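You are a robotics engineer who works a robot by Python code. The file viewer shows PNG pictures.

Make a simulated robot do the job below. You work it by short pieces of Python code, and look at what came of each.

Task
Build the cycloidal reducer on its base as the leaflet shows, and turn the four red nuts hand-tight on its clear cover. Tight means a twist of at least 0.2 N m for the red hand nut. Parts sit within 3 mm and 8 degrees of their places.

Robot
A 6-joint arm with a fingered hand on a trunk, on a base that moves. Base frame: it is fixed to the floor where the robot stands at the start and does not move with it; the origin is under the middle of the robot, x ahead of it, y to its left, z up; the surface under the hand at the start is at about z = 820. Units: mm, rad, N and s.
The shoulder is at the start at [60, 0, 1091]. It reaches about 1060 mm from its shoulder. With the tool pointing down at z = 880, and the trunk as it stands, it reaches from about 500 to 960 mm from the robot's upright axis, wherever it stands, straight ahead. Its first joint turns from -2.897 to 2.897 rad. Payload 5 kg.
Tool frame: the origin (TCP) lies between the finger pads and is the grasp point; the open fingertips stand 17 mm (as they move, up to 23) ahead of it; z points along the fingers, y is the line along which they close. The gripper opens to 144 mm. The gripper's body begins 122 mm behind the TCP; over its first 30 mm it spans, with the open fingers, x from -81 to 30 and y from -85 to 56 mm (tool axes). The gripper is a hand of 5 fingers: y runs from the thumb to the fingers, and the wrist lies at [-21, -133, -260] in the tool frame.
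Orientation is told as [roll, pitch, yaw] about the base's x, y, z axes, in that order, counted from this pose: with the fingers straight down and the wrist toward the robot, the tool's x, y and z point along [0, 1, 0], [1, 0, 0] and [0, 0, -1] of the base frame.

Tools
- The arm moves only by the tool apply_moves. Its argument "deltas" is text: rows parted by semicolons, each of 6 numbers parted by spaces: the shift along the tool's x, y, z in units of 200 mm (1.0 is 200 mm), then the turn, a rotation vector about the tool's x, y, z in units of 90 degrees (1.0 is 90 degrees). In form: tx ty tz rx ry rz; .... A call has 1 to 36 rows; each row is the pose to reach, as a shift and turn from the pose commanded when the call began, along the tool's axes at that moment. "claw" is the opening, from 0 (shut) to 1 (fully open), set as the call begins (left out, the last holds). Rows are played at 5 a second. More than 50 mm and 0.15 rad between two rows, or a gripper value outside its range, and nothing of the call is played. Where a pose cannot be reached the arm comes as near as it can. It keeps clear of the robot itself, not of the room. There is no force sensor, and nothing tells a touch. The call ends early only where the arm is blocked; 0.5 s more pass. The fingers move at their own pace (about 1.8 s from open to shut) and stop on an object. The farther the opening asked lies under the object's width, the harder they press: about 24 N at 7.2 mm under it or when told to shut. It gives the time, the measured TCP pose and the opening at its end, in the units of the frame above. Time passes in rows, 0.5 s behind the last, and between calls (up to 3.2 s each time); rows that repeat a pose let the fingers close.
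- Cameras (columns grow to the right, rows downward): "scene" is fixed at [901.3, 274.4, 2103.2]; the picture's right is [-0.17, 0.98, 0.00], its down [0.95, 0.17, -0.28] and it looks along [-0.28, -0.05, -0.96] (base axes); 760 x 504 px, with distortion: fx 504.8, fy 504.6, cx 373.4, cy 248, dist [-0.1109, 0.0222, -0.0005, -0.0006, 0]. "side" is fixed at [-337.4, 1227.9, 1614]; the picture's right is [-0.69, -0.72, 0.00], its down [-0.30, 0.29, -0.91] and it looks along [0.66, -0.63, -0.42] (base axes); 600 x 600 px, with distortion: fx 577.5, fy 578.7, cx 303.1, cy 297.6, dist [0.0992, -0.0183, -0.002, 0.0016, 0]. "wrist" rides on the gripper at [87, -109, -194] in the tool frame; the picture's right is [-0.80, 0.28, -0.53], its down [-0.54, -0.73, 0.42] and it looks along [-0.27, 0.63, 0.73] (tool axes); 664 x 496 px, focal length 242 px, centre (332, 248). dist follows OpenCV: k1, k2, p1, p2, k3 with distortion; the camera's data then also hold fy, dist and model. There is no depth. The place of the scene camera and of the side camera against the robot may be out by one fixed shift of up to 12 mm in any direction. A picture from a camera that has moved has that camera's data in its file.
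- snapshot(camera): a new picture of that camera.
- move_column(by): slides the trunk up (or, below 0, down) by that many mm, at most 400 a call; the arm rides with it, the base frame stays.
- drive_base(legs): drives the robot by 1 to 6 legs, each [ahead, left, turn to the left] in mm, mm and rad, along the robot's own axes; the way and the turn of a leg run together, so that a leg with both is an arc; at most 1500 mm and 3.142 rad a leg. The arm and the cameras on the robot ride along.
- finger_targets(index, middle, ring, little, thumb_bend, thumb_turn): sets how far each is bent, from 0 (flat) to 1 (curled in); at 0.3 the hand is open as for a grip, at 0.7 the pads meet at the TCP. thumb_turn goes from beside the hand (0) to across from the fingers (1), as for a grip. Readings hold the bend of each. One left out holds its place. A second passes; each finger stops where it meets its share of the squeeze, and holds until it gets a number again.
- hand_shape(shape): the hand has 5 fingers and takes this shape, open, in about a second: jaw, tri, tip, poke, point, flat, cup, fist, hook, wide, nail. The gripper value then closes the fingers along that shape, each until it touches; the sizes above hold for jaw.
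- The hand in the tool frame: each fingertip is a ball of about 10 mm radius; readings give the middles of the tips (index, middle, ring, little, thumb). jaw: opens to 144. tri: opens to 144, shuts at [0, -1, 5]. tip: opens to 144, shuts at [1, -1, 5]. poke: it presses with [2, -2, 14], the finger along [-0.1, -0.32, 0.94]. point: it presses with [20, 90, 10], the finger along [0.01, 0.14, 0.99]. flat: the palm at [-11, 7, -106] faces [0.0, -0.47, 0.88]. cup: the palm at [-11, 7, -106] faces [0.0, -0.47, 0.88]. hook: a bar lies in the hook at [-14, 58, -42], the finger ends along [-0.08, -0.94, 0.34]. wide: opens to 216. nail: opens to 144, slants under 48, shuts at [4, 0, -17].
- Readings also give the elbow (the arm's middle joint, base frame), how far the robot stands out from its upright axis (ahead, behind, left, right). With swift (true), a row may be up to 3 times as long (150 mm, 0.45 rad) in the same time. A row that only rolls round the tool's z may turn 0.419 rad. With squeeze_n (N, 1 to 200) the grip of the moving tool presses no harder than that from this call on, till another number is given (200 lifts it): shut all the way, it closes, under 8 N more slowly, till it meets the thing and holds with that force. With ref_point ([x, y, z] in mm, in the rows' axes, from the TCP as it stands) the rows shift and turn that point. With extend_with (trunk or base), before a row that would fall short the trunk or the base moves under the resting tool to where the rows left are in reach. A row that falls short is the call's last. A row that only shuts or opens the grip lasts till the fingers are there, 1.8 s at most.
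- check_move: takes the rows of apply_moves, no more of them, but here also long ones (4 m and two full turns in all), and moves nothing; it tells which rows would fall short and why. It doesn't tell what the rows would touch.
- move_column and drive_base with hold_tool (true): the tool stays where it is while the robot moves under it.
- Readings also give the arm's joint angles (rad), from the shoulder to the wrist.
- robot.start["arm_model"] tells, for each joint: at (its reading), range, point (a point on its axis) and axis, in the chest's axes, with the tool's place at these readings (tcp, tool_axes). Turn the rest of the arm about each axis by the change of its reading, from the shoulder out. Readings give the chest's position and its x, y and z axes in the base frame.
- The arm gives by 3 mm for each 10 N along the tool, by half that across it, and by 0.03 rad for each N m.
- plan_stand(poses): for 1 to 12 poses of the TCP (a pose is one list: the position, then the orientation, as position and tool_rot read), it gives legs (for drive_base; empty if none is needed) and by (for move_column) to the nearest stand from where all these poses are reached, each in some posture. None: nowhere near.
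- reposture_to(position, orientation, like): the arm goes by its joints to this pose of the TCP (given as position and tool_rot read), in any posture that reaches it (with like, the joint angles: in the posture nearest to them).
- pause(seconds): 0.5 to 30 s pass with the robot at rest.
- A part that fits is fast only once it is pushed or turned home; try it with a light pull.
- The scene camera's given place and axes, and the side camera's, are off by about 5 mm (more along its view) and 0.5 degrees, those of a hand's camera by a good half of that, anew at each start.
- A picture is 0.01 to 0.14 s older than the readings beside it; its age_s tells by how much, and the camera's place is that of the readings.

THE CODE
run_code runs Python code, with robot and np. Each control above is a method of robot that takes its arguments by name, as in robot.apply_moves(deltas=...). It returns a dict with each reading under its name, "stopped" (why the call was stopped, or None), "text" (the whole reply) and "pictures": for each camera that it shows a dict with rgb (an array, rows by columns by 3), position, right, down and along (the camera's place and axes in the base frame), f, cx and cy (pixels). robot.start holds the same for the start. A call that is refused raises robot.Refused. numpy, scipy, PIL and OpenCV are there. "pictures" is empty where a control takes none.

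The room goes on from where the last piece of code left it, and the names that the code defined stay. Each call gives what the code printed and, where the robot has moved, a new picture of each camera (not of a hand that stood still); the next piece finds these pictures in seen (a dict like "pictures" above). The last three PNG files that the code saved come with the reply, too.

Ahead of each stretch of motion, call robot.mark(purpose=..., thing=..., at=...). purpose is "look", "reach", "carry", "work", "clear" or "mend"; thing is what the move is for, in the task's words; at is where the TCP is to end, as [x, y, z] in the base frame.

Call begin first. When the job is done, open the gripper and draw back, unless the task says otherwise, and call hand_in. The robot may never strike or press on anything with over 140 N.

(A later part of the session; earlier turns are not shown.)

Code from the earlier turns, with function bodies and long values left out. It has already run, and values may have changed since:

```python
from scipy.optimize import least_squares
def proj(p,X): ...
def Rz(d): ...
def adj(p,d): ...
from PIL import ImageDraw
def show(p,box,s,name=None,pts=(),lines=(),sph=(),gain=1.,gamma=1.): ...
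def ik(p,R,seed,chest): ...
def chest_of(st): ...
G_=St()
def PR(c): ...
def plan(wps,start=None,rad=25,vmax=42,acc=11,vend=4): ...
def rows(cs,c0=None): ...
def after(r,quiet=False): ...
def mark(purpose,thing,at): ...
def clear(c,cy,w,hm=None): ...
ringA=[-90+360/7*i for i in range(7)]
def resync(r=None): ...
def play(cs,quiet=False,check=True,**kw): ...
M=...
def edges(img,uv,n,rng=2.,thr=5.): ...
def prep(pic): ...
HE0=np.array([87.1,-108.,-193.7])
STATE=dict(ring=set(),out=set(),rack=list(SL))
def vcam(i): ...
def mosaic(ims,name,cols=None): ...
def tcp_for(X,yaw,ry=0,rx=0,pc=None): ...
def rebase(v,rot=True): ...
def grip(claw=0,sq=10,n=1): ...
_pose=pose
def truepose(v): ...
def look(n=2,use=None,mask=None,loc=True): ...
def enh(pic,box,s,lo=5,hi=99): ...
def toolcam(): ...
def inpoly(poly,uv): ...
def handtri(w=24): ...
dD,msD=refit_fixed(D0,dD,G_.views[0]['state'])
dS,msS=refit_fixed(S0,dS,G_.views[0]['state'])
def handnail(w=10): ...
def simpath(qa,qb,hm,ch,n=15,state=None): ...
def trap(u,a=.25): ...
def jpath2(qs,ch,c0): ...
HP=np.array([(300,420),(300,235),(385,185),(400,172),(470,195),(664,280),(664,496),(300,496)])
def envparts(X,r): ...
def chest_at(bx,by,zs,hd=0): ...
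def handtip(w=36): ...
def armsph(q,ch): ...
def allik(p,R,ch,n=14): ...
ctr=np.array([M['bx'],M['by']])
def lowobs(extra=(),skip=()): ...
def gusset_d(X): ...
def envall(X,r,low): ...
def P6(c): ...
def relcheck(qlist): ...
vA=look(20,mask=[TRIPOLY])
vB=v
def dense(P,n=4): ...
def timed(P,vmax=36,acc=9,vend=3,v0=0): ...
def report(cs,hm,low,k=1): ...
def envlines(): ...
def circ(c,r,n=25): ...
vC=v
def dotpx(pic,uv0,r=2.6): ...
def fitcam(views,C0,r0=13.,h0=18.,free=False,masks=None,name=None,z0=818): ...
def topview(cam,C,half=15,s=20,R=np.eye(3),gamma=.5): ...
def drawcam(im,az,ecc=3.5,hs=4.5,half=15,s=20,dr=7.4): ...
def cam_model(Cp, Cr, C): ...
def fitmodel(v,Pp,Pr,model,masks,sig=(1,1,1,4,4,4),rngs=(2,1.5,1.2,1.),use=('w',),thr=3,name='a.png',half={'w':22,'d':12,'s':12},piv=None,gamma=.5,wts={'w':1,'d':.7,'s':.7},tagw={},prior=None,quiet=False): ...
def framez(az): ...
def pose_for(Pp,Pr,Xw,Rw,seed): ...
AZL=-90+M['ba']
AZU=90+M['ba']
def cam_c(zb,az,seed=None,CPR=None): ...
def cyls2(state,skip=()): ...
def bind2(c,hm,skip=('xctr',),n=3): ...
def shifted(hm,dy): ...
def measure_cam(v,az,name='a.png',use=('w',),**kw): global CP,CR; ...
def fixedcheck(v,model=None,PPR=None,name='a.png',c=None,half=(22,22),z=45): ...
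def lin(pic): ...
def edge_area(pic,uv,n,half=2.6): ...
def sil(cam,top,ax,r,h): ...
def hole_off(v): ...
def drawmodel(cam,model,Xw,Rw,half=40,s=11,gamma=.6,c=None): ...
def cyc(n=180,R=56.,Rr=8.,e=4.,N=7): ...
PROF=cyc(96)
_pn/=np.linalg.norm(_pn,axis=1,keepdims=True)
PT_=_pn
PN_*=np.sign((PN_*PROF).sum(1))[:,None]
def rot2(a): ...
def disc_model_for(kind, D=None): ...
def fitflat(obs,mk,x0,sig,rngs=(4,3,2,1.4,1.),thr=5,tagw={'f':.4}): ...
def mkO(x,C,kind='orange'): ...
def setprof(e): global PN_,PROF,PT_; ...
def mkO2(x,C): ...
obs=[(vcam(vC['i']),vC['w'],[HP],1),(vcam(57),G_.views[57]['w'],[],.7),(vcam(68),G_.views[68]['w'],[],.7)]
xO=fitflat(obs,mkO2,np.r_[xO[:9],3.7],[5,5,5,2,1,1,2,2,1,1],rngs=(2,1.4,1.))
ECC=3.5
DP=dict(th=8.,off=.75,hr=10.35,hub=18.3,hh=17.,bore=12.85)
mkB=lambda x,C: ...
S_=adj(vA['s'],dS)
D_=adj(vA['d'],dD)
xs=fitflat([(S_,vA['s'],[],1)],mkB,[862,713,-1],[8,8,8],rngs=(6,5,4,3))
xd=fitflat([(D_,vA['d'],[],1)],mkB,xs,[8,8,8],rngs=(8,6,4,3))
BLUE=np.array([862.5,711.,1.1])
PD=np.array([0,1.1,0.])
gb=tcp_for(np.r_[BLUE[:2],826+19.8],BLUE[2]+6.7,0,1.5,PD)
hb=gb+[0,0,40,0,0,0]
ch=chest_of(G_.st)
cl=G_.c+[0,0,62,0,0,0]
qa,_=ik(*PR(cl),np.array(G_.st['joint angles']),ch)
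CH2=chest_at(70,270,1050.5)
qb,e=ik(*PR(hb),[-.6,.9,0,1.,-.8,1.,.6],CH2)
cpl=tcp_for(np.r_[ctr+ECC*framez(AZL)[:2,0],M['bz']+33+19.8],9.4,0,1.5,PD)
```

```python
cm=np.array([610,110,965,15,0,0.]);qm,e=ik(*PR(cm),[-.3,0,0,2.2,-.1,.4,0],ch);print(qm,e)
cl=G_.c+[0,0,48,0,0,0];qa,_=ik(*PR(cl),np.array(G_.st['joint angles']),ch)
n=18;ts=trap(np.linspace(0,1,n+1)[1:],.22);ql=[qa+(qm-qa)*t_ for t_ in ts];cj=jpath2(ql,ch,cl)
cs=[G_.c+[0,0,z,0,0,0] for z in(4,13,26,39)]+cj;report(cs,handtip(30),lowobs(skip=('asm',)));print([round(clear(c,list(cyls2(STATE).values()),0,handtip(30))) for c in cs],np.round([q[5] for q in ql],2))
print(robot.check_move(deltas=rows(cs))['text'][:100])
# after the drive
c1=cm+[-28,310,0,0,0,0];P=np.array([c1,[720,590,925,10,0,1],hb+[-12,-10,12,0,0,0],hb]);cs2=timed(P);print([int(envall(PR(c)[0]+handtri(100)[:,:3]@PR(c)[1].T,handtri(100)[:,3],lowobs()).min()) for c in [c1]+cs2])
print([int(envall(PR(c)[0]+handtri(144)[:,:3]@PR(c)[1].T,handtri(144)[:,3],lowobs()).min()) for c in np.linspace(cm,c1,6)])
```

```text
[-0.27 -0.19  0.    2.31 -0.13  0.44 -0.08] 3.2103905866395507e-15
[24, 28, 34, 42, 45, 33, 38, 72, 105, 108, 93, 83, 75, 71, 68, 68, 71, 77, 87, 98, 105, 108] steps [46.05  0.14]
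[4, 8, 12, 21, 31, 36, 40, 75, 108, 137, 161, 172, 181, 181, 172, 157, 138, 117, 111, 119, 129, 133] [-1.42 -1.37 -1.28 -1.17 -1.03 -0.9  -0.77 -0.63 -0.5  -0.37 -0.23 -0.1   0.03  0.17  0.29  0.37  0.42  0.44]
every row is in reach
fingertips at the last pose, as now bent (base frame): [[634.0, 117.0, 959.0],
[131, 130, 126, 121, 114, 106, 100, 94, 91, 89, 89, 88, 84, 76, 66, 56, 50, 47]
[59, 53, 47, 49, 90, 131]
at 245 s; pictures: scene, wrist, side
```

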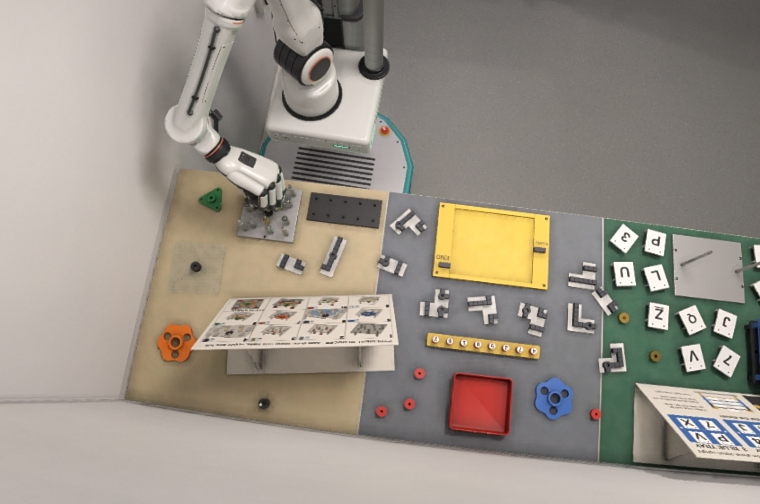

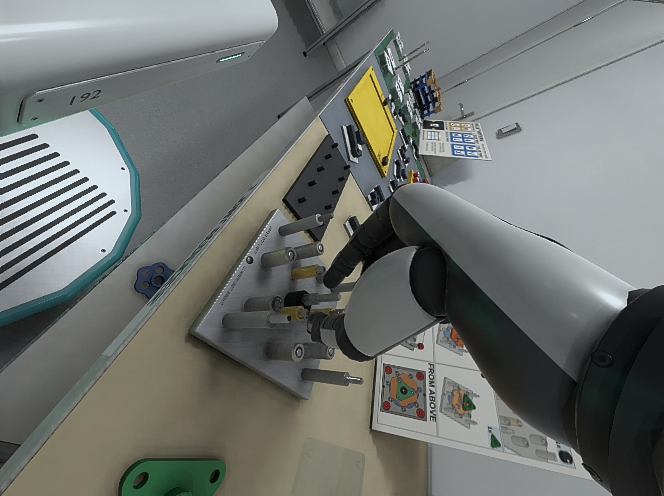

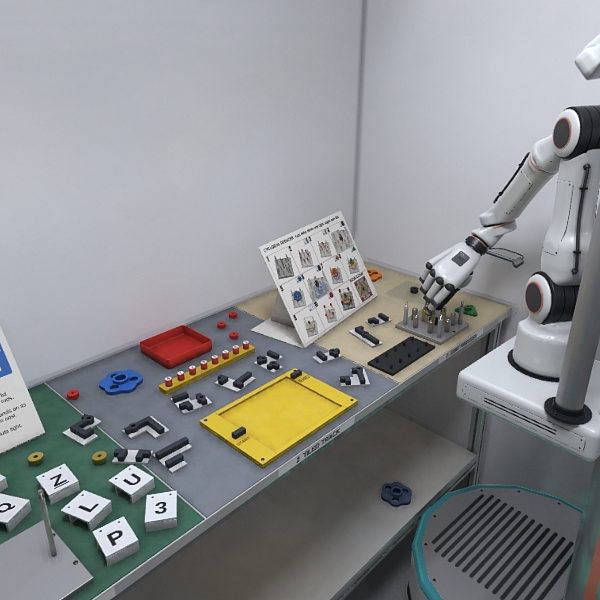

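```python
def drive_to(x,y,hd=0.):
    bx,by,h=G_.st['robot x, y, heading'];cp_,cR=chest_of(G_.st);d_=Rz(-np.degrees(h))@np.array([x-bx,y-by,0])
    r=robot.drive_base(legs=[[float(d_[0]),float(d_[1]),0.]]);after(r,True);resync(r);print('drove',r['robot x, y, heading'],r['chest position'],r['stopped'],G_.c);return r
mark('clear','lower cam',cm);play(cs)
mark('reach','blue disc',gb)
drive_to(68,270)
r=robot.hand_shape(shape='tri');after(r,True)
cs2=timed(np.array([G_.c,[720,590,925,10,0,1],hb+[-12,-10,12,0,0,0],hb]),vmax=38,acc=9)
play(cs2,claw=48/144,squeeze_n=12)
v=look(10,loc=False);print(truepose(v)[0]-G_.c[:3],G_.st['fingertips']);cam=vcam(v['i'])
drawmodel(cam,disc_model_for('blue'),[*BLUE[:2],835],framez(BLUE[2]),half=70,s=7).save('a.png')
```

```text
t 250.1 v 89 cmd [610. 110. 965.  15.  -0.  -0.] err [ 0.2  0.8 -0.2] [-0.17 -0.04 -0.05] w 29.4 stop None q [-0.279, -0.19, 0.0, 2.307, -0.15, 0.438, -0.059] chest [97.5, -38.0, 1051.0]
drove [64.9, 279.9, 0.002] [68.3, 277.1, 1051.1] None [581.5  424.7  964.    14.9   -0.11   0.11]
t 257.9 v 89 cmd [861.41 710.85 885.83   7.8   -0.     1.5 ] err [1.19 0.35 3.57] [ 0.07 -0.12  0.11] w 47.8 stop None q [-0.576, 0.99, 0.0, 0.817, -0.595, 0.918, 0.375] chest [70.5, 277.7, 1050.8]
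[ 1.02 -0.65  4.08] [[11.3, 33.6, 6.1], [-12.2, 34.4, 5.8], [-35.0, -10.0, -77.5], [-50.7, -12.0, -87.2], [-0.1, -34.8, 4.1]]
at 258 s; pictures: scene, wrist, side, a.png
```

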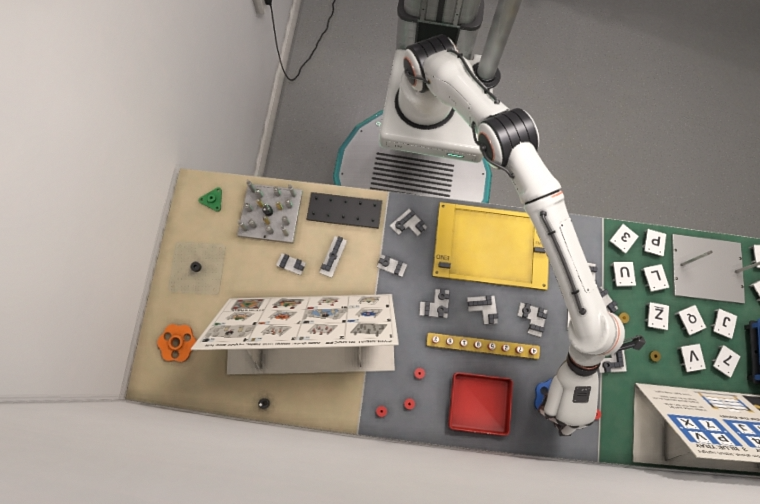

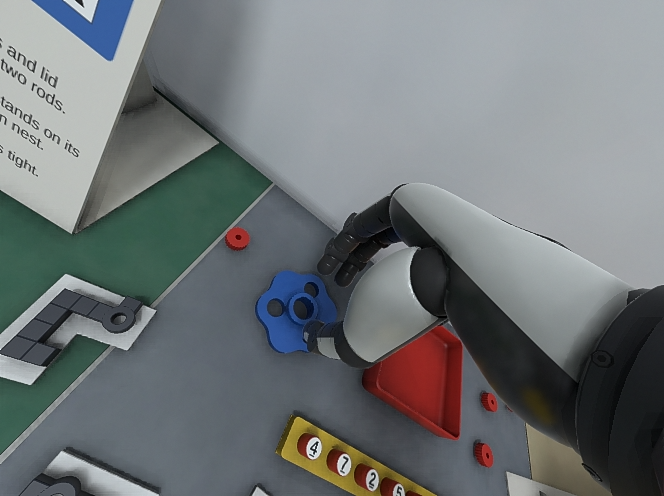

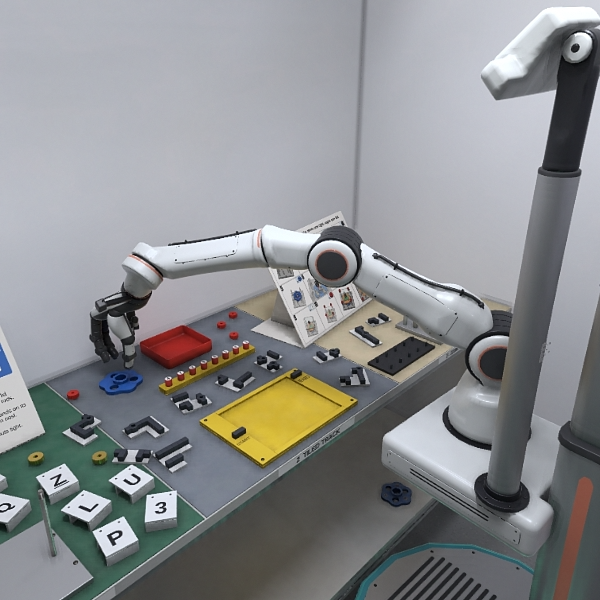

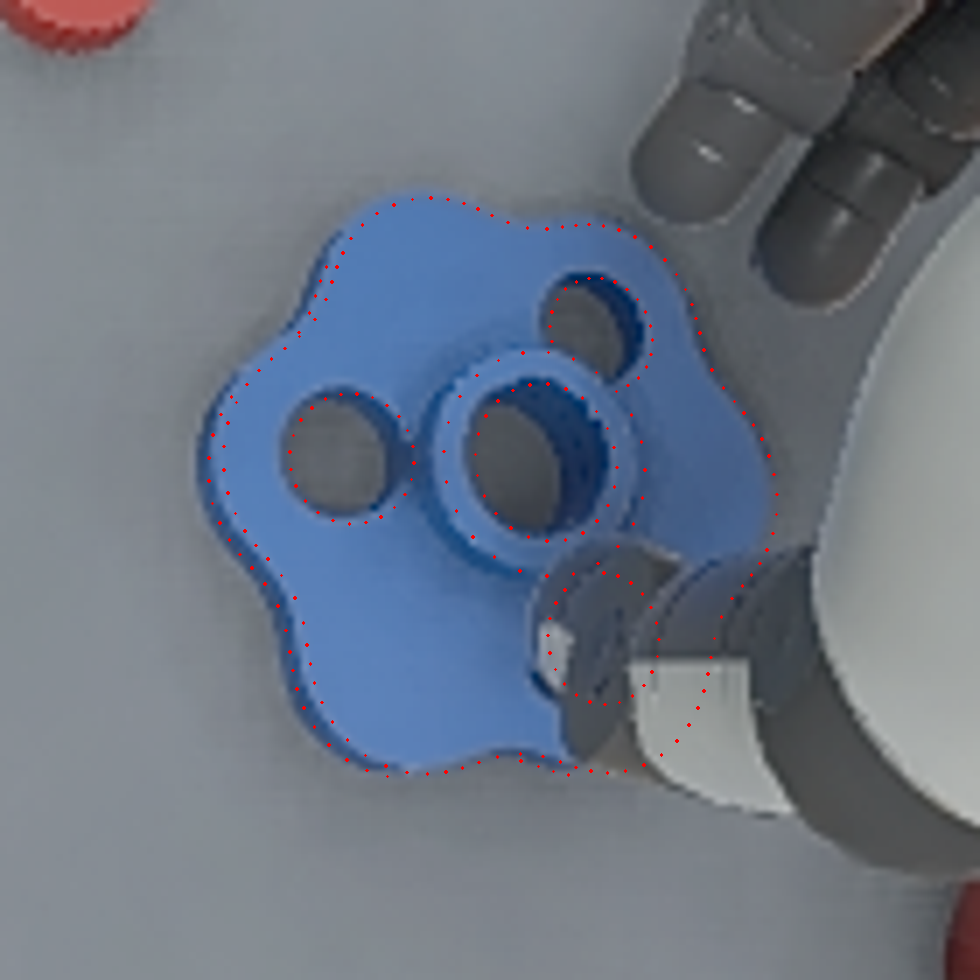

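```python
r=robot.snapshot(camera='wrist'); print([k for k in r])
w=r['pictures']['wrist'];p1,R1=_pose(G_.st);print('picture pose - state pose',w['position']-R1@HE0-p1)
vBl=v
HP2=np.array([(296,420),(300,325),(312,313),(342,318),(350,290),(314,278),(318,240),(385,185),(400,172),(470,195),(664,280),(664,496),(300,496)])
def mkB2(x,C):
    D=dict(DP,hh=x[3]);return disc_model_for('blue',D)(np.array([x[0],x[1],818+x[4]+x[3]]),framez(x[2]),C)
xb=fitflat([(cam,v['w'],[HP2],1)],mkB2,[*BLUE,17,0],[5,5,5,2,2],rngs=(3,2,1.4,1))
drawmodel(cam,disc_model_for('blue',dict(DP,hh=xb[3])),[*xb[:2],818+xb[3]+xb[4]],framez(xb[2]),half=70,s=7).save('a.png')
mosaic([show(cam,(215,215,260,260),12),show(cam,(465,385,510,470),8)],'b.png')
```

```text
['stopped', 'text', 'taken', 'pictures']
picture pose - state pose [-0.31 -2.57  1.18]
fit [862.   713.08   1.32  16.75   0.51] med 0.25 [177]
at 258 s; pictures: a.png, b.png
```

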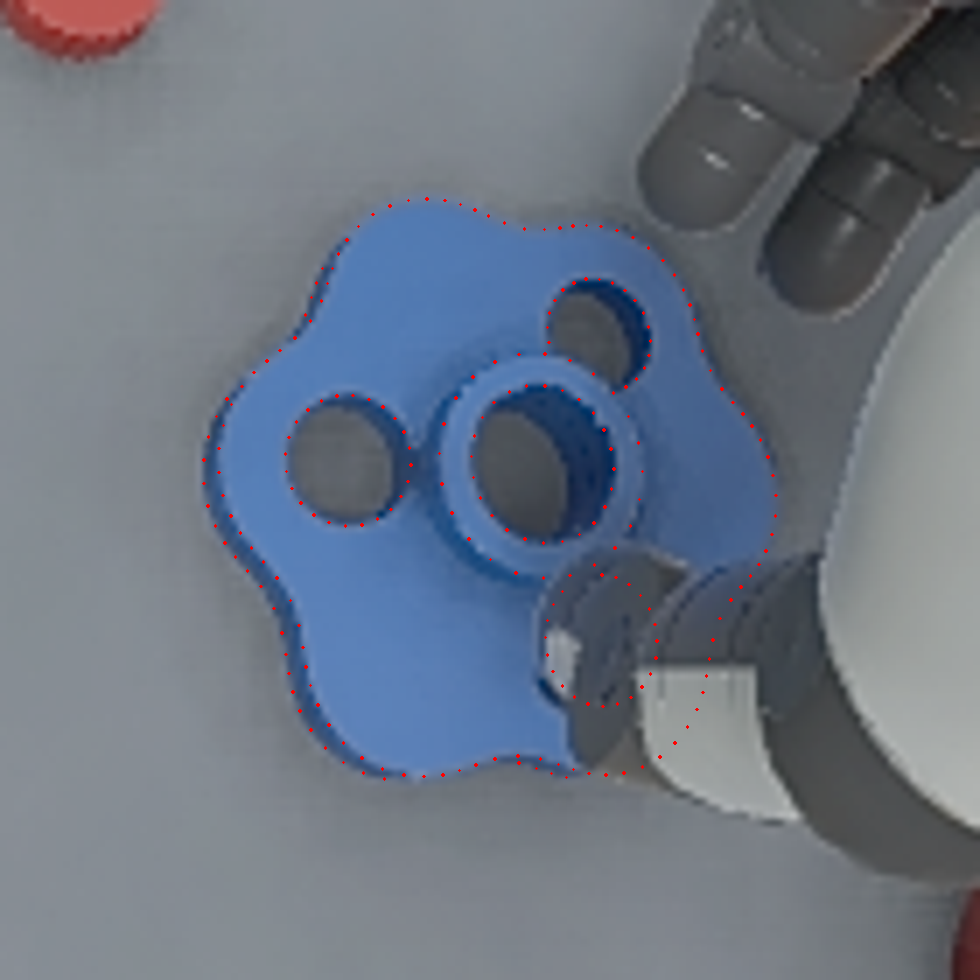

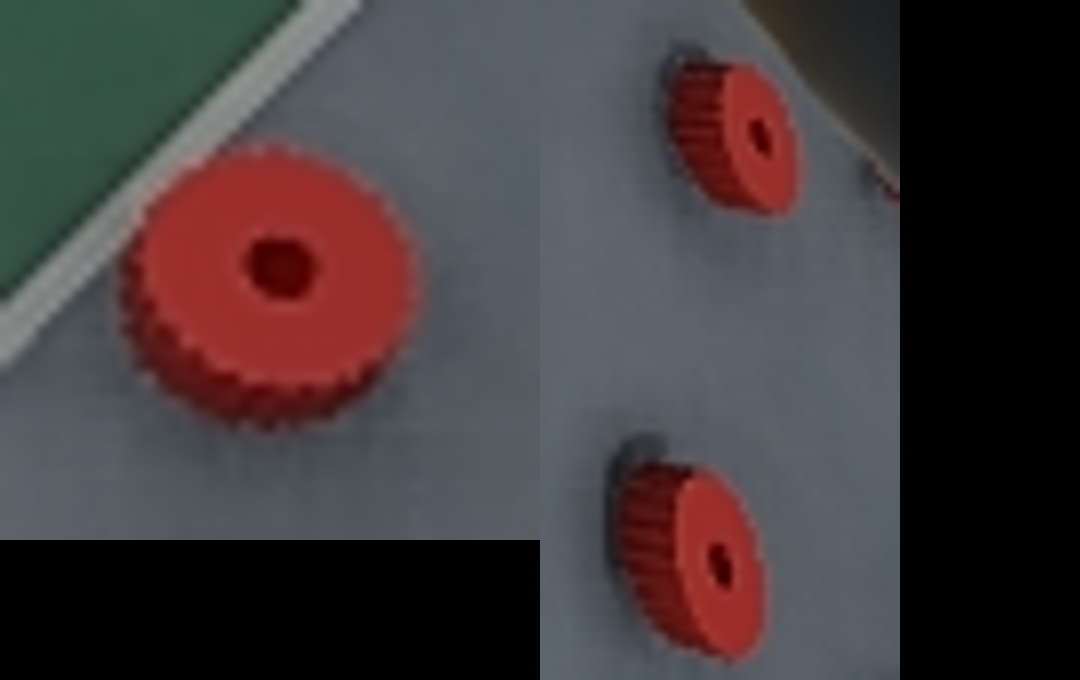

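```python
DPB=dict(DP,hh=16.8);BLUE=xb[:3].copy();rebase(v,rot=False)
gb=tcp_for(np.r_[BLUE[:2],826.5+19.8],BLUE[2]+6.7,0,1.5,PD)
mark('reach','blue disc',gb)
play(plan([gb+[0,0,3.5,0,0,0]],vmax=12,acc=4,vend=2),claw=42/144)
v=look(8,loc=False);print(truepose(v)[0]-G_.c[:3],G_.st['fingertips']);cam=vcam(v['i'])
xb=fitflat([(cam,v['w'],[HP2],1)],mkB2,[*BLUE,16.8,.5],[5,5,5,.2,2],rngs=(3,2,1.4,1))
p,R=truepose(v);print('hub top in tool',(np.r_[xb[:2],818+xb[3]+xb[4]]-p)@R)
mosaic([drawmodel(cam,disc_model_for('blue',DPB),[*xb[:2],818+xb[3]+xb[4]],framez(xb[2]),half=70,s=6),enh(v['d'],(95,350,150,405),15,lo=1,hi=99)],'a.png')
```

```text
true-cmd [ 1.02 -0.65  4.08  0.12  0.09 -0.15]
t 259.4 v 90 cmd [860.91 712.92 849.83   8.02   0.     1.5 ] err [-0.21 -0.22 -1.03] [ 0.07 -0.12 -0.11] w 40.2 stop None q [-0.579, 1.025, 0.0, 0.857, -0.602, 0.84, 0.442] chest [70.6, 277.8, 1050.8]
[-0.83 -0.05 -1.19] [[12.1, 31.1, 5.5], [-12.0, 30.8, 5.9], [-35.0, -9.6, -79.1], [-51.8, -11.7, -88.5], [0.4, -32.1, 5.1]]
fit [861.48 713.34   1.09  16.75   0.07] med 0.32 [136]
hub top in tool [ 0.25  1.79 13.78]
at 259 s; pictures: scene, wrist, side, a.png
```

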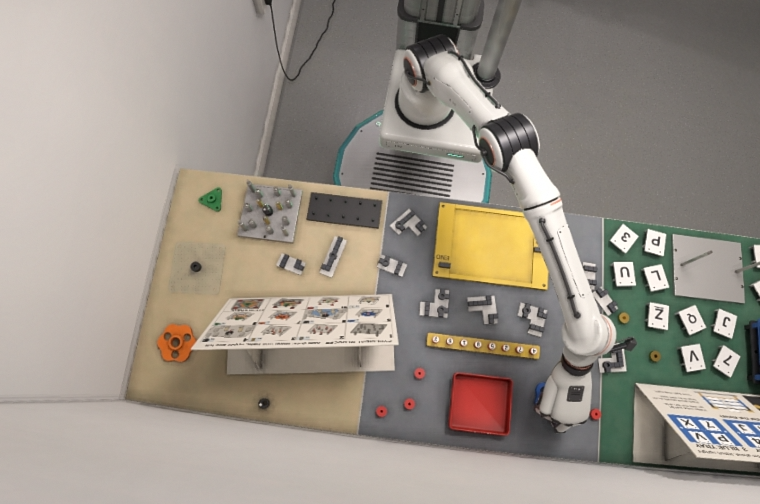

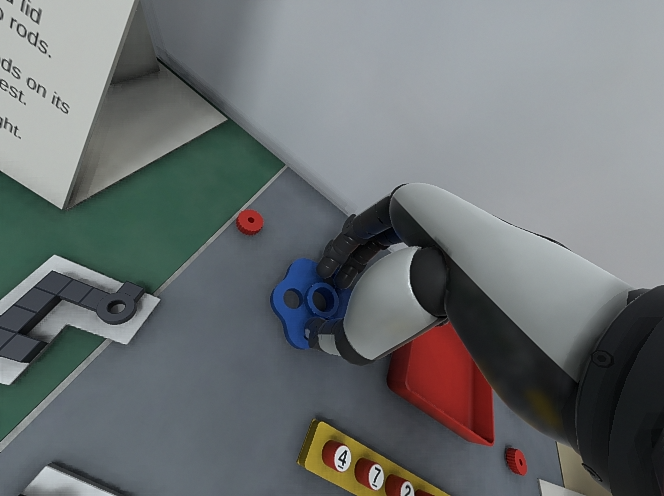

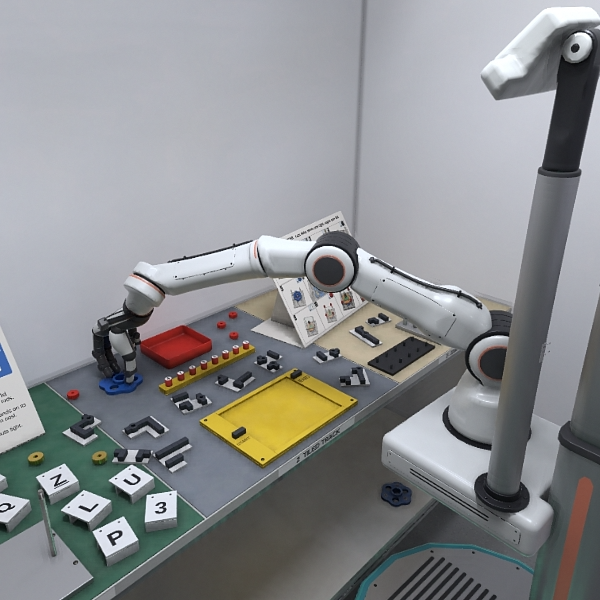

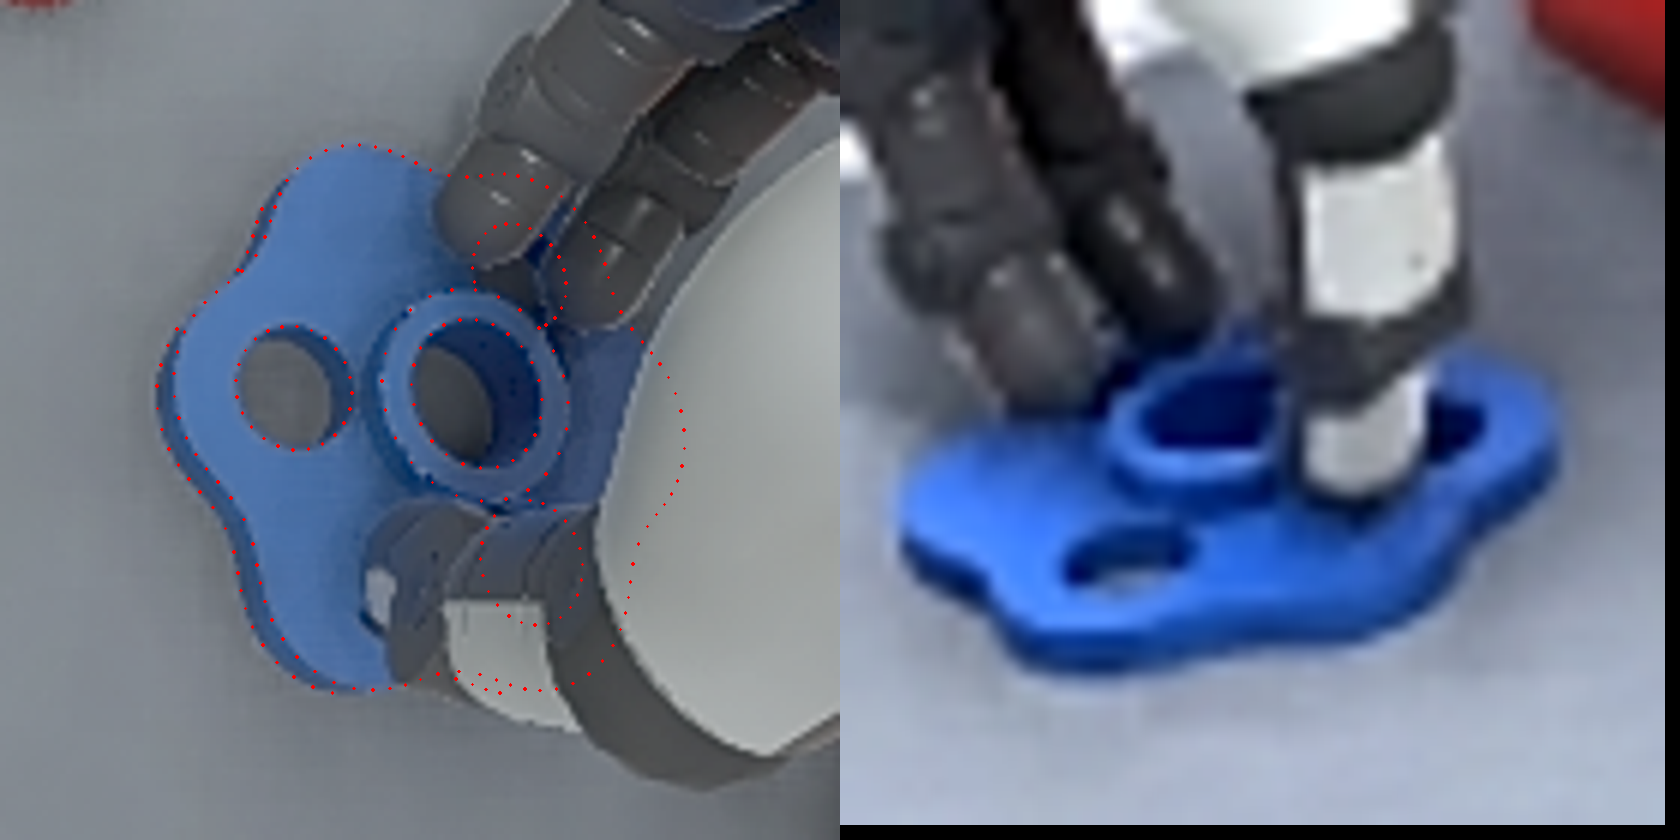

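```python
c=G_.c.copy();c[2]-=3.0
play([c],check=False)
r=grip(0,12)
print(r['bend'],r['fingertips'])
mark('carry','blue disc',[508.4,-89.5,880])
c0=G_.c.copy()
play([c0+[0,0,dz,0,0,0] for dz in (3,8,15,24,30)],check=False)
v=look(2,loc=False)
print(G_.st['width'],G_.st['fingertips'])
show(v['w'],(150,100,550,420),3,gamma=.6).save('a.png')
```

```text
t 259.9 v 91 cmd [860.91 712.92 846.83   8.02   0.     1.5 ] err [-0.41  0.48 -0.13] [ 0.09 -0.23 -0.11] w 40.5 stop None q [-0.579, 1.026, 0.0, 0.857, -0.604, 0.834, 0.445] chest [70.4, 277.7, 1050.9]
t 261.0 v 91 cmd [860.91 712.92 846.83   8.02   0.     1.5 ] err [-0.71  0.18 -0.43] [ 0.09 -0.23 -0.11] w 28.6 stop None q [-0.579, 1.026, 0.0, 0.859, -0.604, 0.833, 0.447] chest [70.3, 277.6, 1050.8]
[13.5, 24.3, 5.6] [-0.2, -24.7, 4.3]
[0.62, 0.63, 0.96, 0.97, 0.62, 1.0] [[13.5, 24.3, 5.6], [-11.8, 23.8, 5.0], [-34.6, -9.6, -81.1], [-50.7, -11.3, -90.3], [-0.2, -24.7, 4.3]]
t 262.5 v 91 cmd [860.91 712.92 876.83   8.02   0.     1.5 ] err [-1.01 -0.52 -1.93] [ 0.07 -0.12 -0.11] w 7.8 stop None q [-0.579, 0.998, 0.0, 0.836, -0.599, 0.89, 0.401] chest [70.5, 277.8, 1050.8]
7.8 [[11.9, 13.9, 6.1], [-12.5, 14.5, 6.3], [-34.8, -10.2, -78.8], [-51.8, -12.2, -87.2], [0.5, -14.7, 3.1]]
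at 263 s; pictures: scene, wrist, side, a.png
```

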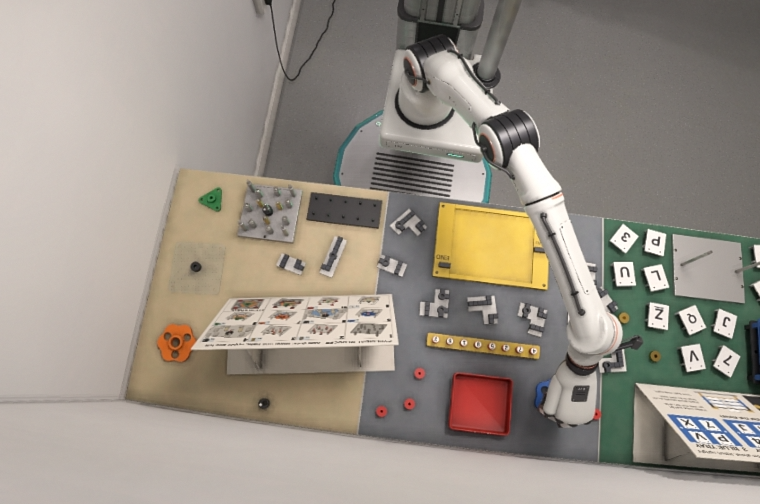

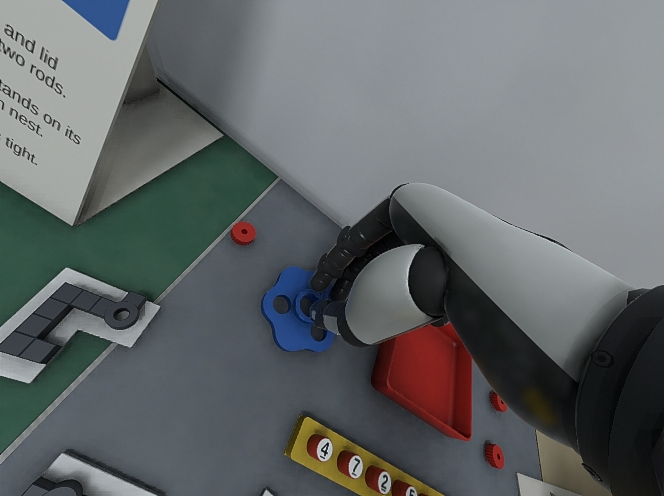

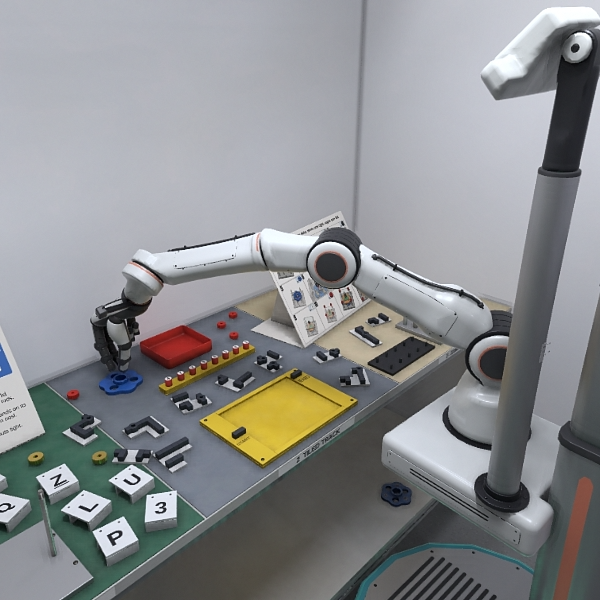

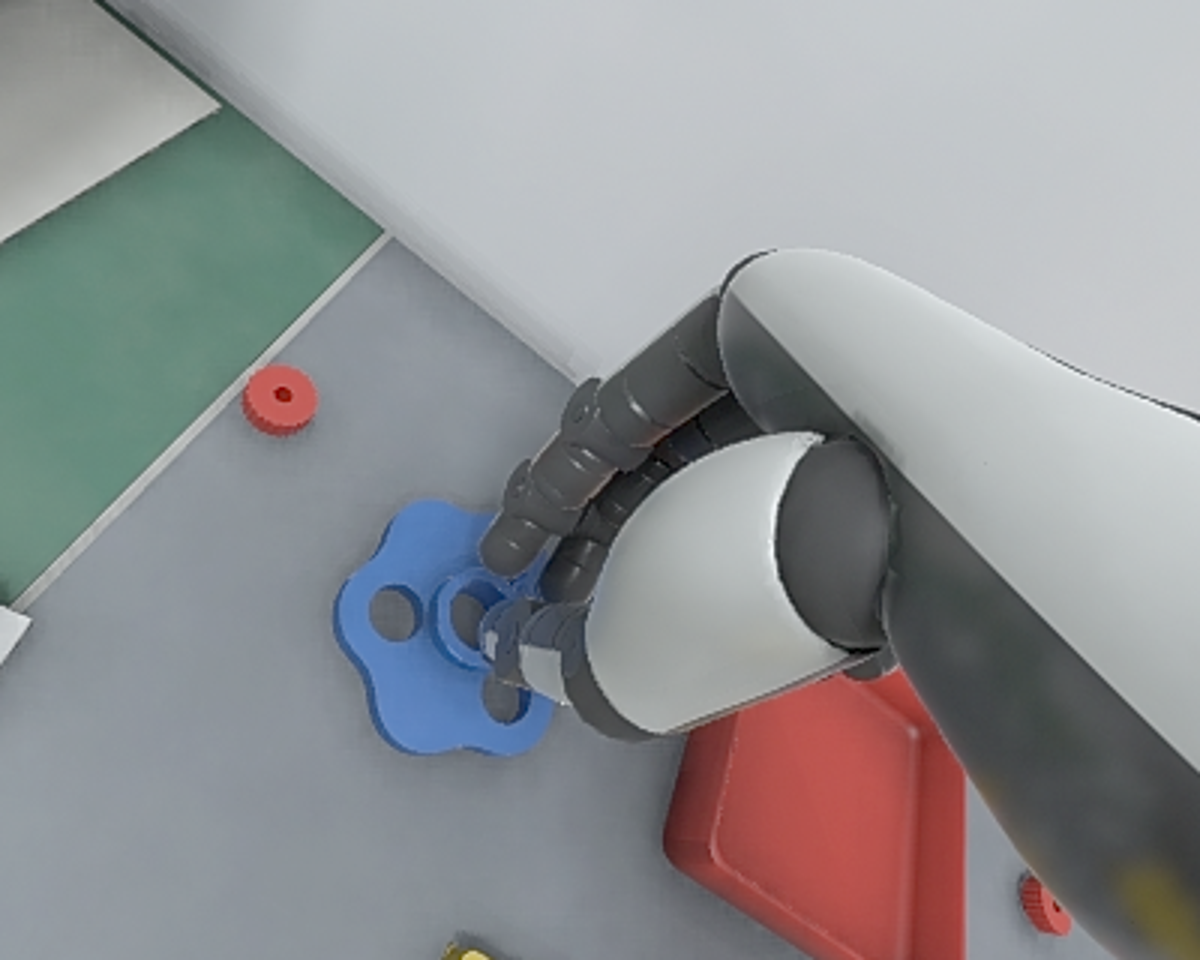

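```python
p,R=truepose(v)
Xw=np.array([861.5,713.3,818+16.8]);Rw=framez(1.1)
Pp=R.T@(Xw-p);Pr=R.T@Rw
print(Pp)
HP3=np.array([[308,300],[312,318],[322,332],[345,345],[380,340],[664,400],[664,200],[400,175],[340,225],[308,275]])
Pp2,Pr2=fitmodel(v,Pp,Pr,disc_model_for('blue',DPB),{'w':[HP3]},sig=(3,3,3,1,1,5),rngs=(3,2,1.5,1.),half={'w':55})
print(Pp2,p+R@Pp2,(R@Pr2).round(3))
```

```text
[ 0.24  2.31 40.73]
fit x [ 0.81 -0.31  0.52 -0.17  0.09  0.99] sd [0.11 0.13 0.35 0.35 0.37 0.18] n [154] cost 0.09
[ 1.05  2.   41.25] [861.07 714.06 834.29] [[ 1.  0.  0.]
 [ 0. -1.  0.]
 [ 0. -0. -1.]]
at 263 s; pictures: a.png
```

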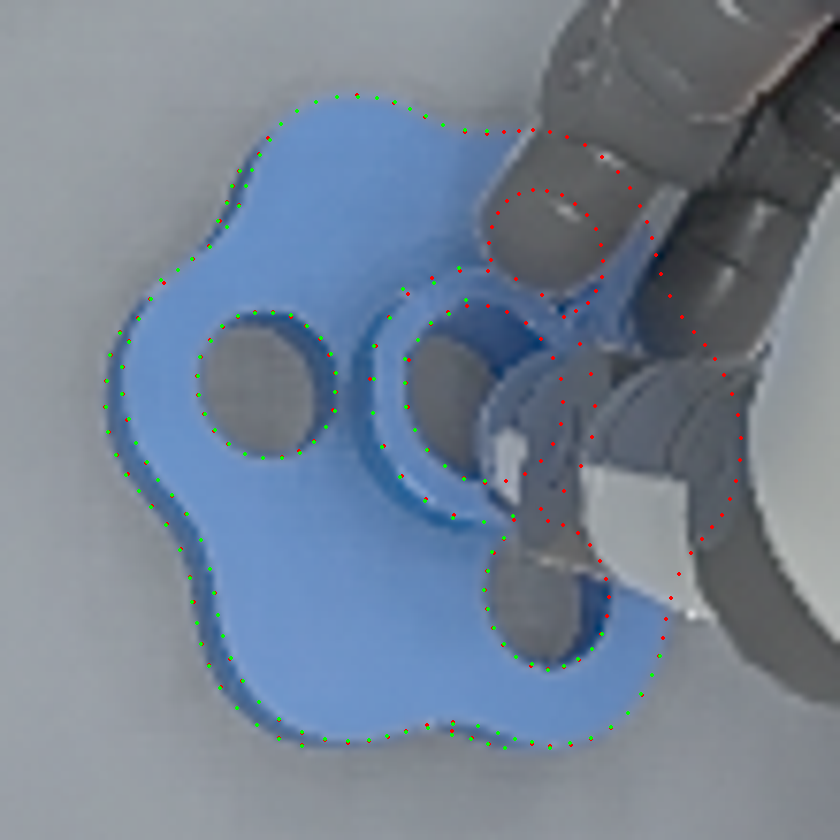

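```python
mark('mend','blue disc',[861,713.3,842])
c0=G_.c.copy()
tg=np.array([861.2,713.3,843.0,7.0,0,1.5])
cs=[c0+(tg-c0)*np.array([min(1,1.6*t)]*2+[t]+[min(1,1.6*t)]*3) for t in (0.03,.1,.25,.48,.7,.87,.96,1)]
r=play(cs,check=False,claw=42/144,squeeze_n=12)
print(r['fingertips'])
v=look(2,loc=False)
p,R=truepose(v)
Pp=R.T@(np.array([861.1,714.0,834.5])-p);Pr=R.T@framez(0.1)
print(Pp)
Pp2,Pr2=fitmodel(v,Pp,Pr,disc_model_for('blue',DPB),{'w':[HP2]},sig=(2,2,2,1,1,5),rngs=(2,1.5,1.),half={'w':60})
print(Pp2,p+R@Pp2)
```

```text
t 264.7 v 92 cmd [861.2 713.3 843.    7.    0.    1.5] err [0.1 1.8 3.2] [ 0.24 -0.56  0.1 ] w 41.4 stop None q [-0.583, 1.033, 0.0, 0.85, -0.62, 0.836, 0.471] chest [70.0, 277.5, 1050.9]
[[12.3, 28.8, 4.7], [-11.9, 31.1, 4.7], [-34.8, -10.2, -78.8], [-51.8, -12.2, -87.2], [0.3, -33.4, 3.6]]
[-0.13 -1.19 11.9 ]
fit x [ 0.18 -0.42 -0.33  0.25 -0.21  0.25] sd [0.13 0.18 0.4  0.37 0.4  0.21] n [136] cost 0.08
[ 0.05 -1.62 11.58] [860.67 714.12 834.84]
at 265 s; pictures: scene, wrist, side, a.png
```

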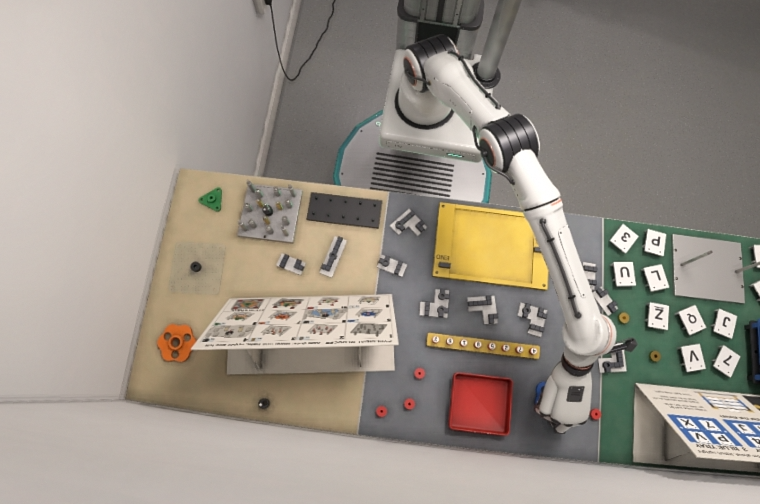

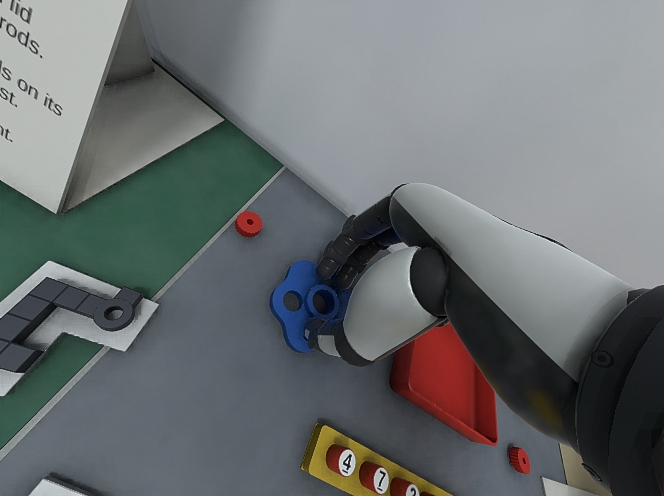

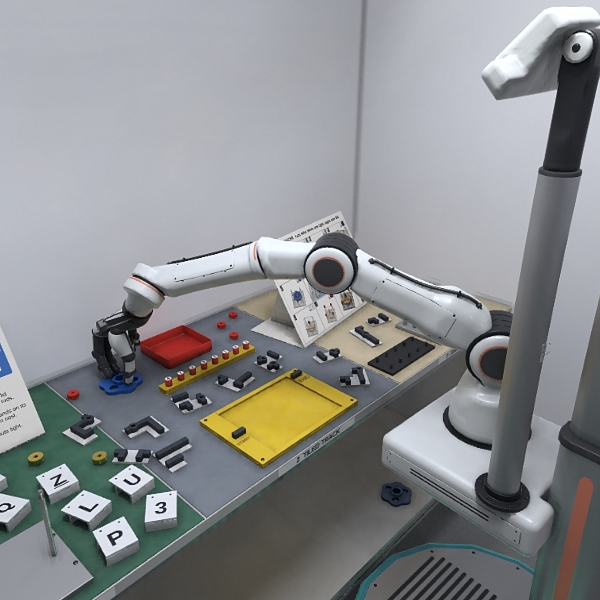

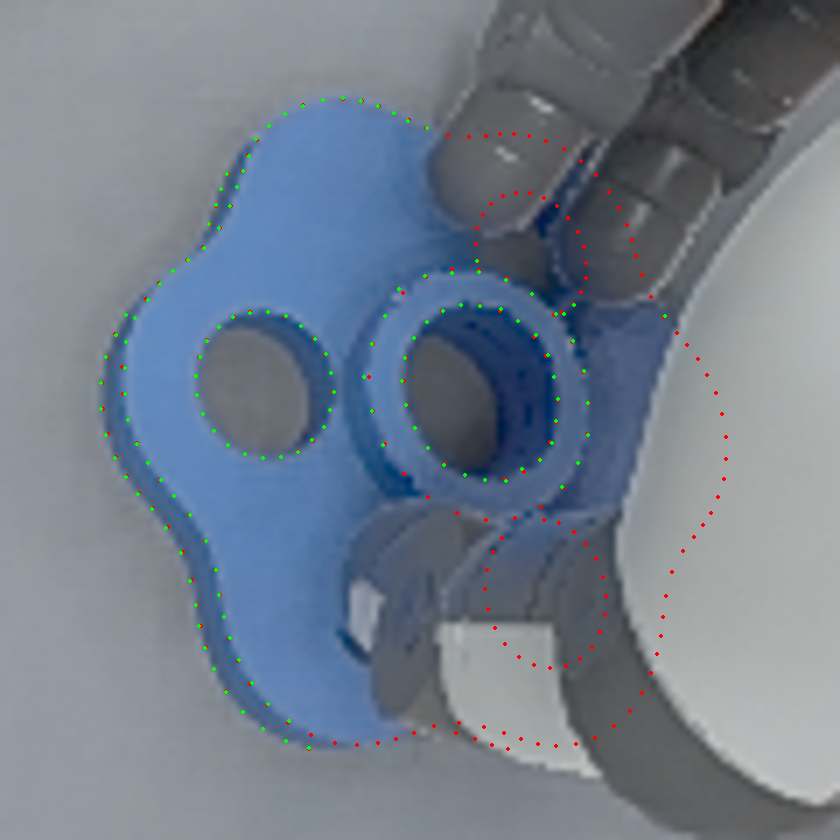

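```python
ims=[]
tc=toolcam()
for i in (44,47,52):
    vv=G_.views[i];ft=np.array(vv['st']['fingertips'])
    c0=proj(tc,ft[[0,4]].mean(0)).round().astype(int);hh=50;box=(c0[0]-hh,c0[1]-hh,c0[0]+hh,c0[1]+hh);sc=6
    im=show(vv['w'],box,sc,gamma=.55);d=ImageDraw.Draw(im)
    for f_ in ft[[0,4]]:
        u=(proj(tc,f_)+.5-box[:2])*sc;rr=10*242/((f_-tc['position'])@tc['along'])*sc
        d.ellipse([u[0]-rr,u[1]-rr,u[0]+rr,u[1]+rr],outline=(255,0,0))
        sg=np.sign(f_[1])
        for off,col in (((0,-sg*10,0),(0,255,0)),((0,0,13),(0,255,255)),((0,-sg*8,13),(255,255,0))):
            u=(proj(tc,f_+off)+.5-box[:2])*sc;d.ellipse([u[0]-2,u[1]-2,u[0]+2,u[1]+2],fill=col)
    ims.append(im)
mosaic(ims,'a.png')
```

```text
at 265 s; pictures: a.png
```

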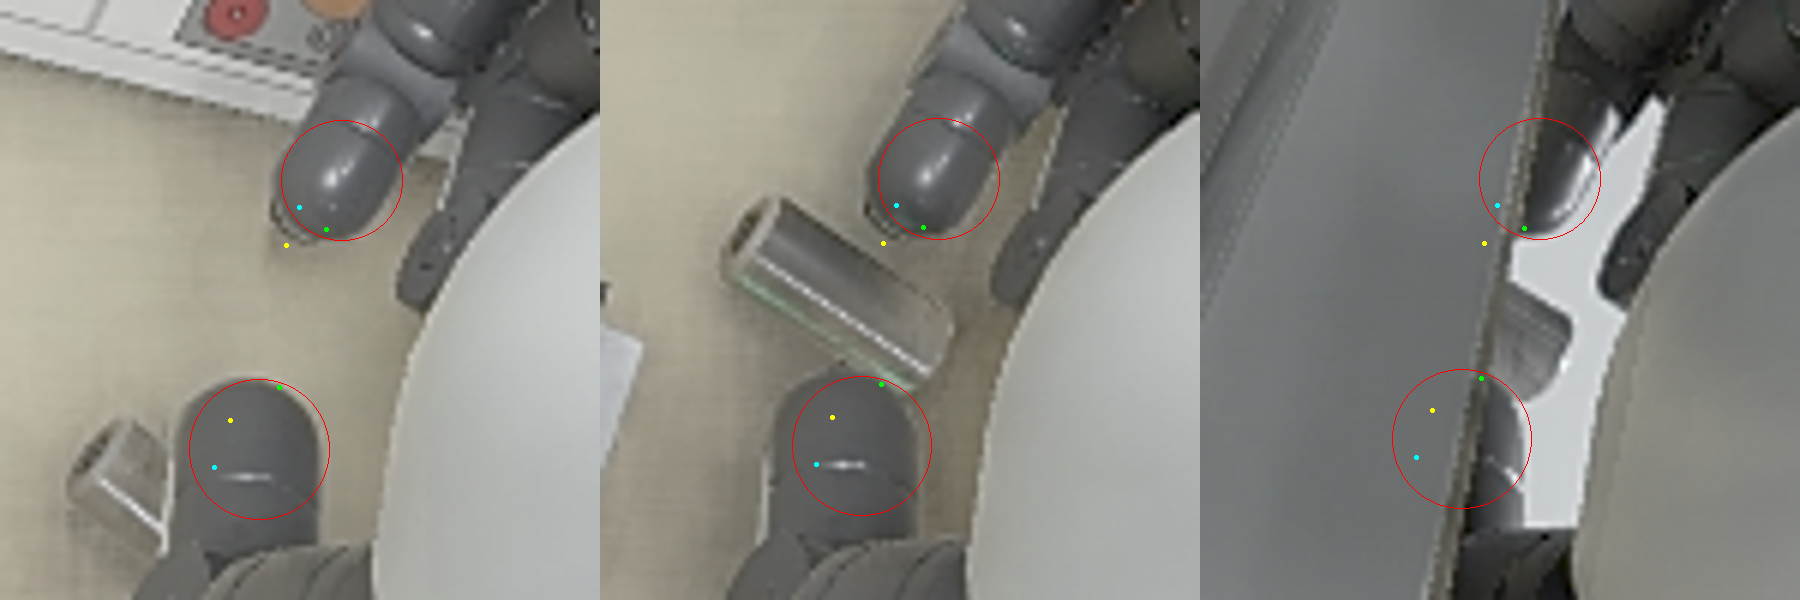

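```python
for i in (46,47,48): print(G_.views[i]['st']['position'],G_.views[i]['st']['tool_rot'])
PN=np.array([3.0,-1.3,-3.7])   # nail contact level (disc face) in tool
ch=chest_of(G_.st)
cb=ctr+3.5*framez(AZL)[:2,0];co=ctr+3.5*framez(AZU)[:2,0]
print(cb,co)
for yaw in (-97,-92,-87.3,-82,-77,-37,-27.3,-20,-12,17,22,27,32.7,38,82,87,92.7,98):
    out=[]
    for face in (26,30,34,38):
        c=tcp_for(np.r_[cb,M['bz']+face],yaw,0,0,PN)
        out.append(min(bind2(c,handnail(w),n=1)[0][1] for w in (36,44)))
    c=tcp_for(np.r_[cb,M['bz']+30],yaw,0,0,PN)
    print(yaw,out,bind2(c,handnail(44),n=2),[np.round(q,2) for q in allik(*PR(c),ch)][:2])
```

```text
[658.3, -77.1, 817.7] [-0.002, -0.002, -0.301]
[658.2, -79.2, 814.6] [0.0, -0.005, -0.303]
[658.3, -78.4, 812.0] [0.0, -0.003, -0.305]
[508.4  -89.52] [508.07 -82.53]
-97 [-5.0, -1.6, -0.1, 1.7] [('ringS0', -1.4, 2), ('outS2', -0.2, 0)] [array([ 0.56,  0.25,  0.  ,  2.13,  2.38, -0.83, -1.04]), array([ 0.56,  0.25,  0.  ,  2.13, -1.19,  0.83,  1.66])]
-92 [-5.7, -1.8, 2.1, 3.7] [('ringS0', -1.8, 2), ('stud2', 0.6, 51)] [array([ 0.58,  0.23,  0.  ,  2.16,  2.33, -0.76, -1.12]), array([ 0.58,  0.23,  0.  ,  2.16, -1.21,  0.76,  1.63])]
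-87.3 [-5.6, -1.7, 1.0, 3.1] [('ringS0', -1.7, 2), ('outS1', 0.3, 13)] [array([ 0.59,  0.21,  0.  ,  2.18,  2.27, -0.68, -1.19]), array([ 0.59,  0.21,  0.  ,  2.18, -1.22,  0.68,  1.6 ])]
-82 [-4.8, -2.7, -1.4, 1.1] [('pin1', -2.4, 13), ('outS1', -1.9, 13)] [array([ 0.62,  0.19,  0.  ,  2.21,  2.22, -0.6 , -1.27]), array([ 0.62,  0.19,  0.  ,  2.21, -1.23,  0.6 ,  1.56])]
-77 [-6.7, -5.2, -3.5, -0.6] [('pin1', -5.2, 13), ('outS1', -3.4, 13)] [array([ 0.64,  0.18,  0.  ,  2.23,  2.17, -0.52, -1.36]), array([ 0.64,  0.18,  0.  ,  2.23, -1.23,  0.52,  1.52])]
-37 [-7.9, -7.7, -5.9, -4.9] [('post1', -7.7, 19), ('stud1', -5.2, 20)] [array([ 0.87,  0.17,  0.  ,  2.24,  0.9 ,  0.19, -1.17]), array([ 0.87,  0.17,  0.  ,  2.24, -2.15, -0.19,  2.07])]
-27.3 [-4.2, -0.7, 2.9, 4.3] [('ringS1', -0.7, 2), ('ringS5', 1.8, 16)] [array([ 0.92,  0.19,  0.  ,  2.21, -1.97, -0.34,  1.81]), array([ 0.92,  0.19,  0.  ,  2.21,  0.99,  0.34, -1.51])]
-20 [-3.7, -2.0, -0.6, 1.3] [('outS0', -1.0, 0), ('ringS5', -0.1, 15)] [array([ 0.95,  0.22,  0.  ,  2.17, -1.94, -0.46,  1.71]), array([ 0.95,  0.22,  0.  ,  2.17,  0.97,  0.46, -1.67])]
-12 [-7.5, -5.0, -4.2, -1.6] [('pin0', -4.1, 0), ('outS0', -4.1, 0)] [array([ 0.98,  0.25,  0.  ,  2.13, -1.94, -0.58,  1.64]), array([ 0.98,  0.25,  0.  ,  2.13,  0.9 ,  0.58, -1.8 ])]
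17 [-9.1, -7.8, -6.4, -3.0] [('pin0', -7.5, 0), ('outS0', -5.1, 0)] [array([ 1.03,  0.39,  0.  ,  1.92, -2.  , -1.01,  1.49]), array([ 1.03,  0.39,  0.  ,  1.92,  0.6 ,  1.01, -2.19])]
22 [-7.8, -5.3, -4.5, -1.8] [('pin0', -4.9, 0), ('outS0', -4.5, 0)] [array([ 1.03,  0.42,  0.  ,  1.88, -2.01, -1.08,  1.47]), array([ 1.03,  0.42,  0.  ,  1.88,  0.55,  1.08, -2.26])]
27 [-5.5, -3.3, -2.3, -0.1] [('outS0', -2.9, 0), ('pin0', -2.3, 0)] [array([ 1.02,  0.45,  0.  ,  1.84, -2.02, -1.15,  1.45]), array([ 1.02,  0.45,  0.  ,  1.84,  0.49,  1.15, -2.32])]
32.7 [-4.9, -2.8, -1.6, 0.1] [('post2', -2.8, 19), ('ringS6', -1.0, 15)] [array([ 1.02,  0.48,  0.  ,  1.79, -2.03, -1.23,  1.43]), array([ 1.02,  0.48,  0.  ,  1.79,  0.43,  1.23, -2.39])]
38 [-9.6, -9.4, -7.1, -6.7] [('post2', -9.4, 19), ('stud2', -6.8, 20)] [array([ 1.01,  0.51,  0.  ,  1.74, -2.04, -1.3 ,  1.41]), array([ 1.02,  0.51,  0.  ,  1.74,  0.37,  1.3 , -2.46])]
82 [-5.2, -3.3, -2.0, 0.6] [('pin2', -1.2, 13), ('outS2', -1.0, 13)] [array([ 0.92,  0.71,  0.  ,  1.41, -2.12, -1.84,  1.24]), array([ 0.92,  0.71,  0.  ,  1.41, -0.13,  1.84, -3.07])]
87 [-5.1, -1.1, 0.1, 2.3] [('ringS0', -1.1, 15), ('outS2', 0.7, 13)] [array([ 0.9 ,  0.73,  0.  ,  1.38, -2.13, -1.89,  1.21]), array([ 0.9 ,  0.73,  0.  ,  1.38, -0.19,  1.89, -3.14])]
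92.7 [-5.1, -1.9, -0.5, 1.3] [('outS1', -1.7, 0), ('ringS0', -1.4, 14)] [array([ 0.88,  0.75,  0.  ,  1.35, -2.14, -1.94,  1.18]), array([ 0.88,  0.75,  0.  ,  1.35, -0.26,  1.94,  3.05])]
98 [-6.3, -3.8, -3.0, -0.7] [('outS1', -3.8, 0), ('pin1', -3.7, 0)] [array([ 0.86,  0.76,  0.  ,  1.32, -2.16, -1.99,  1.14]), array([ 0.86,  0.76,  0.  ,  1.32, -0.33,  1.99,  2.97])]
at 265 s; pictures: none, as the robot has not moved
```

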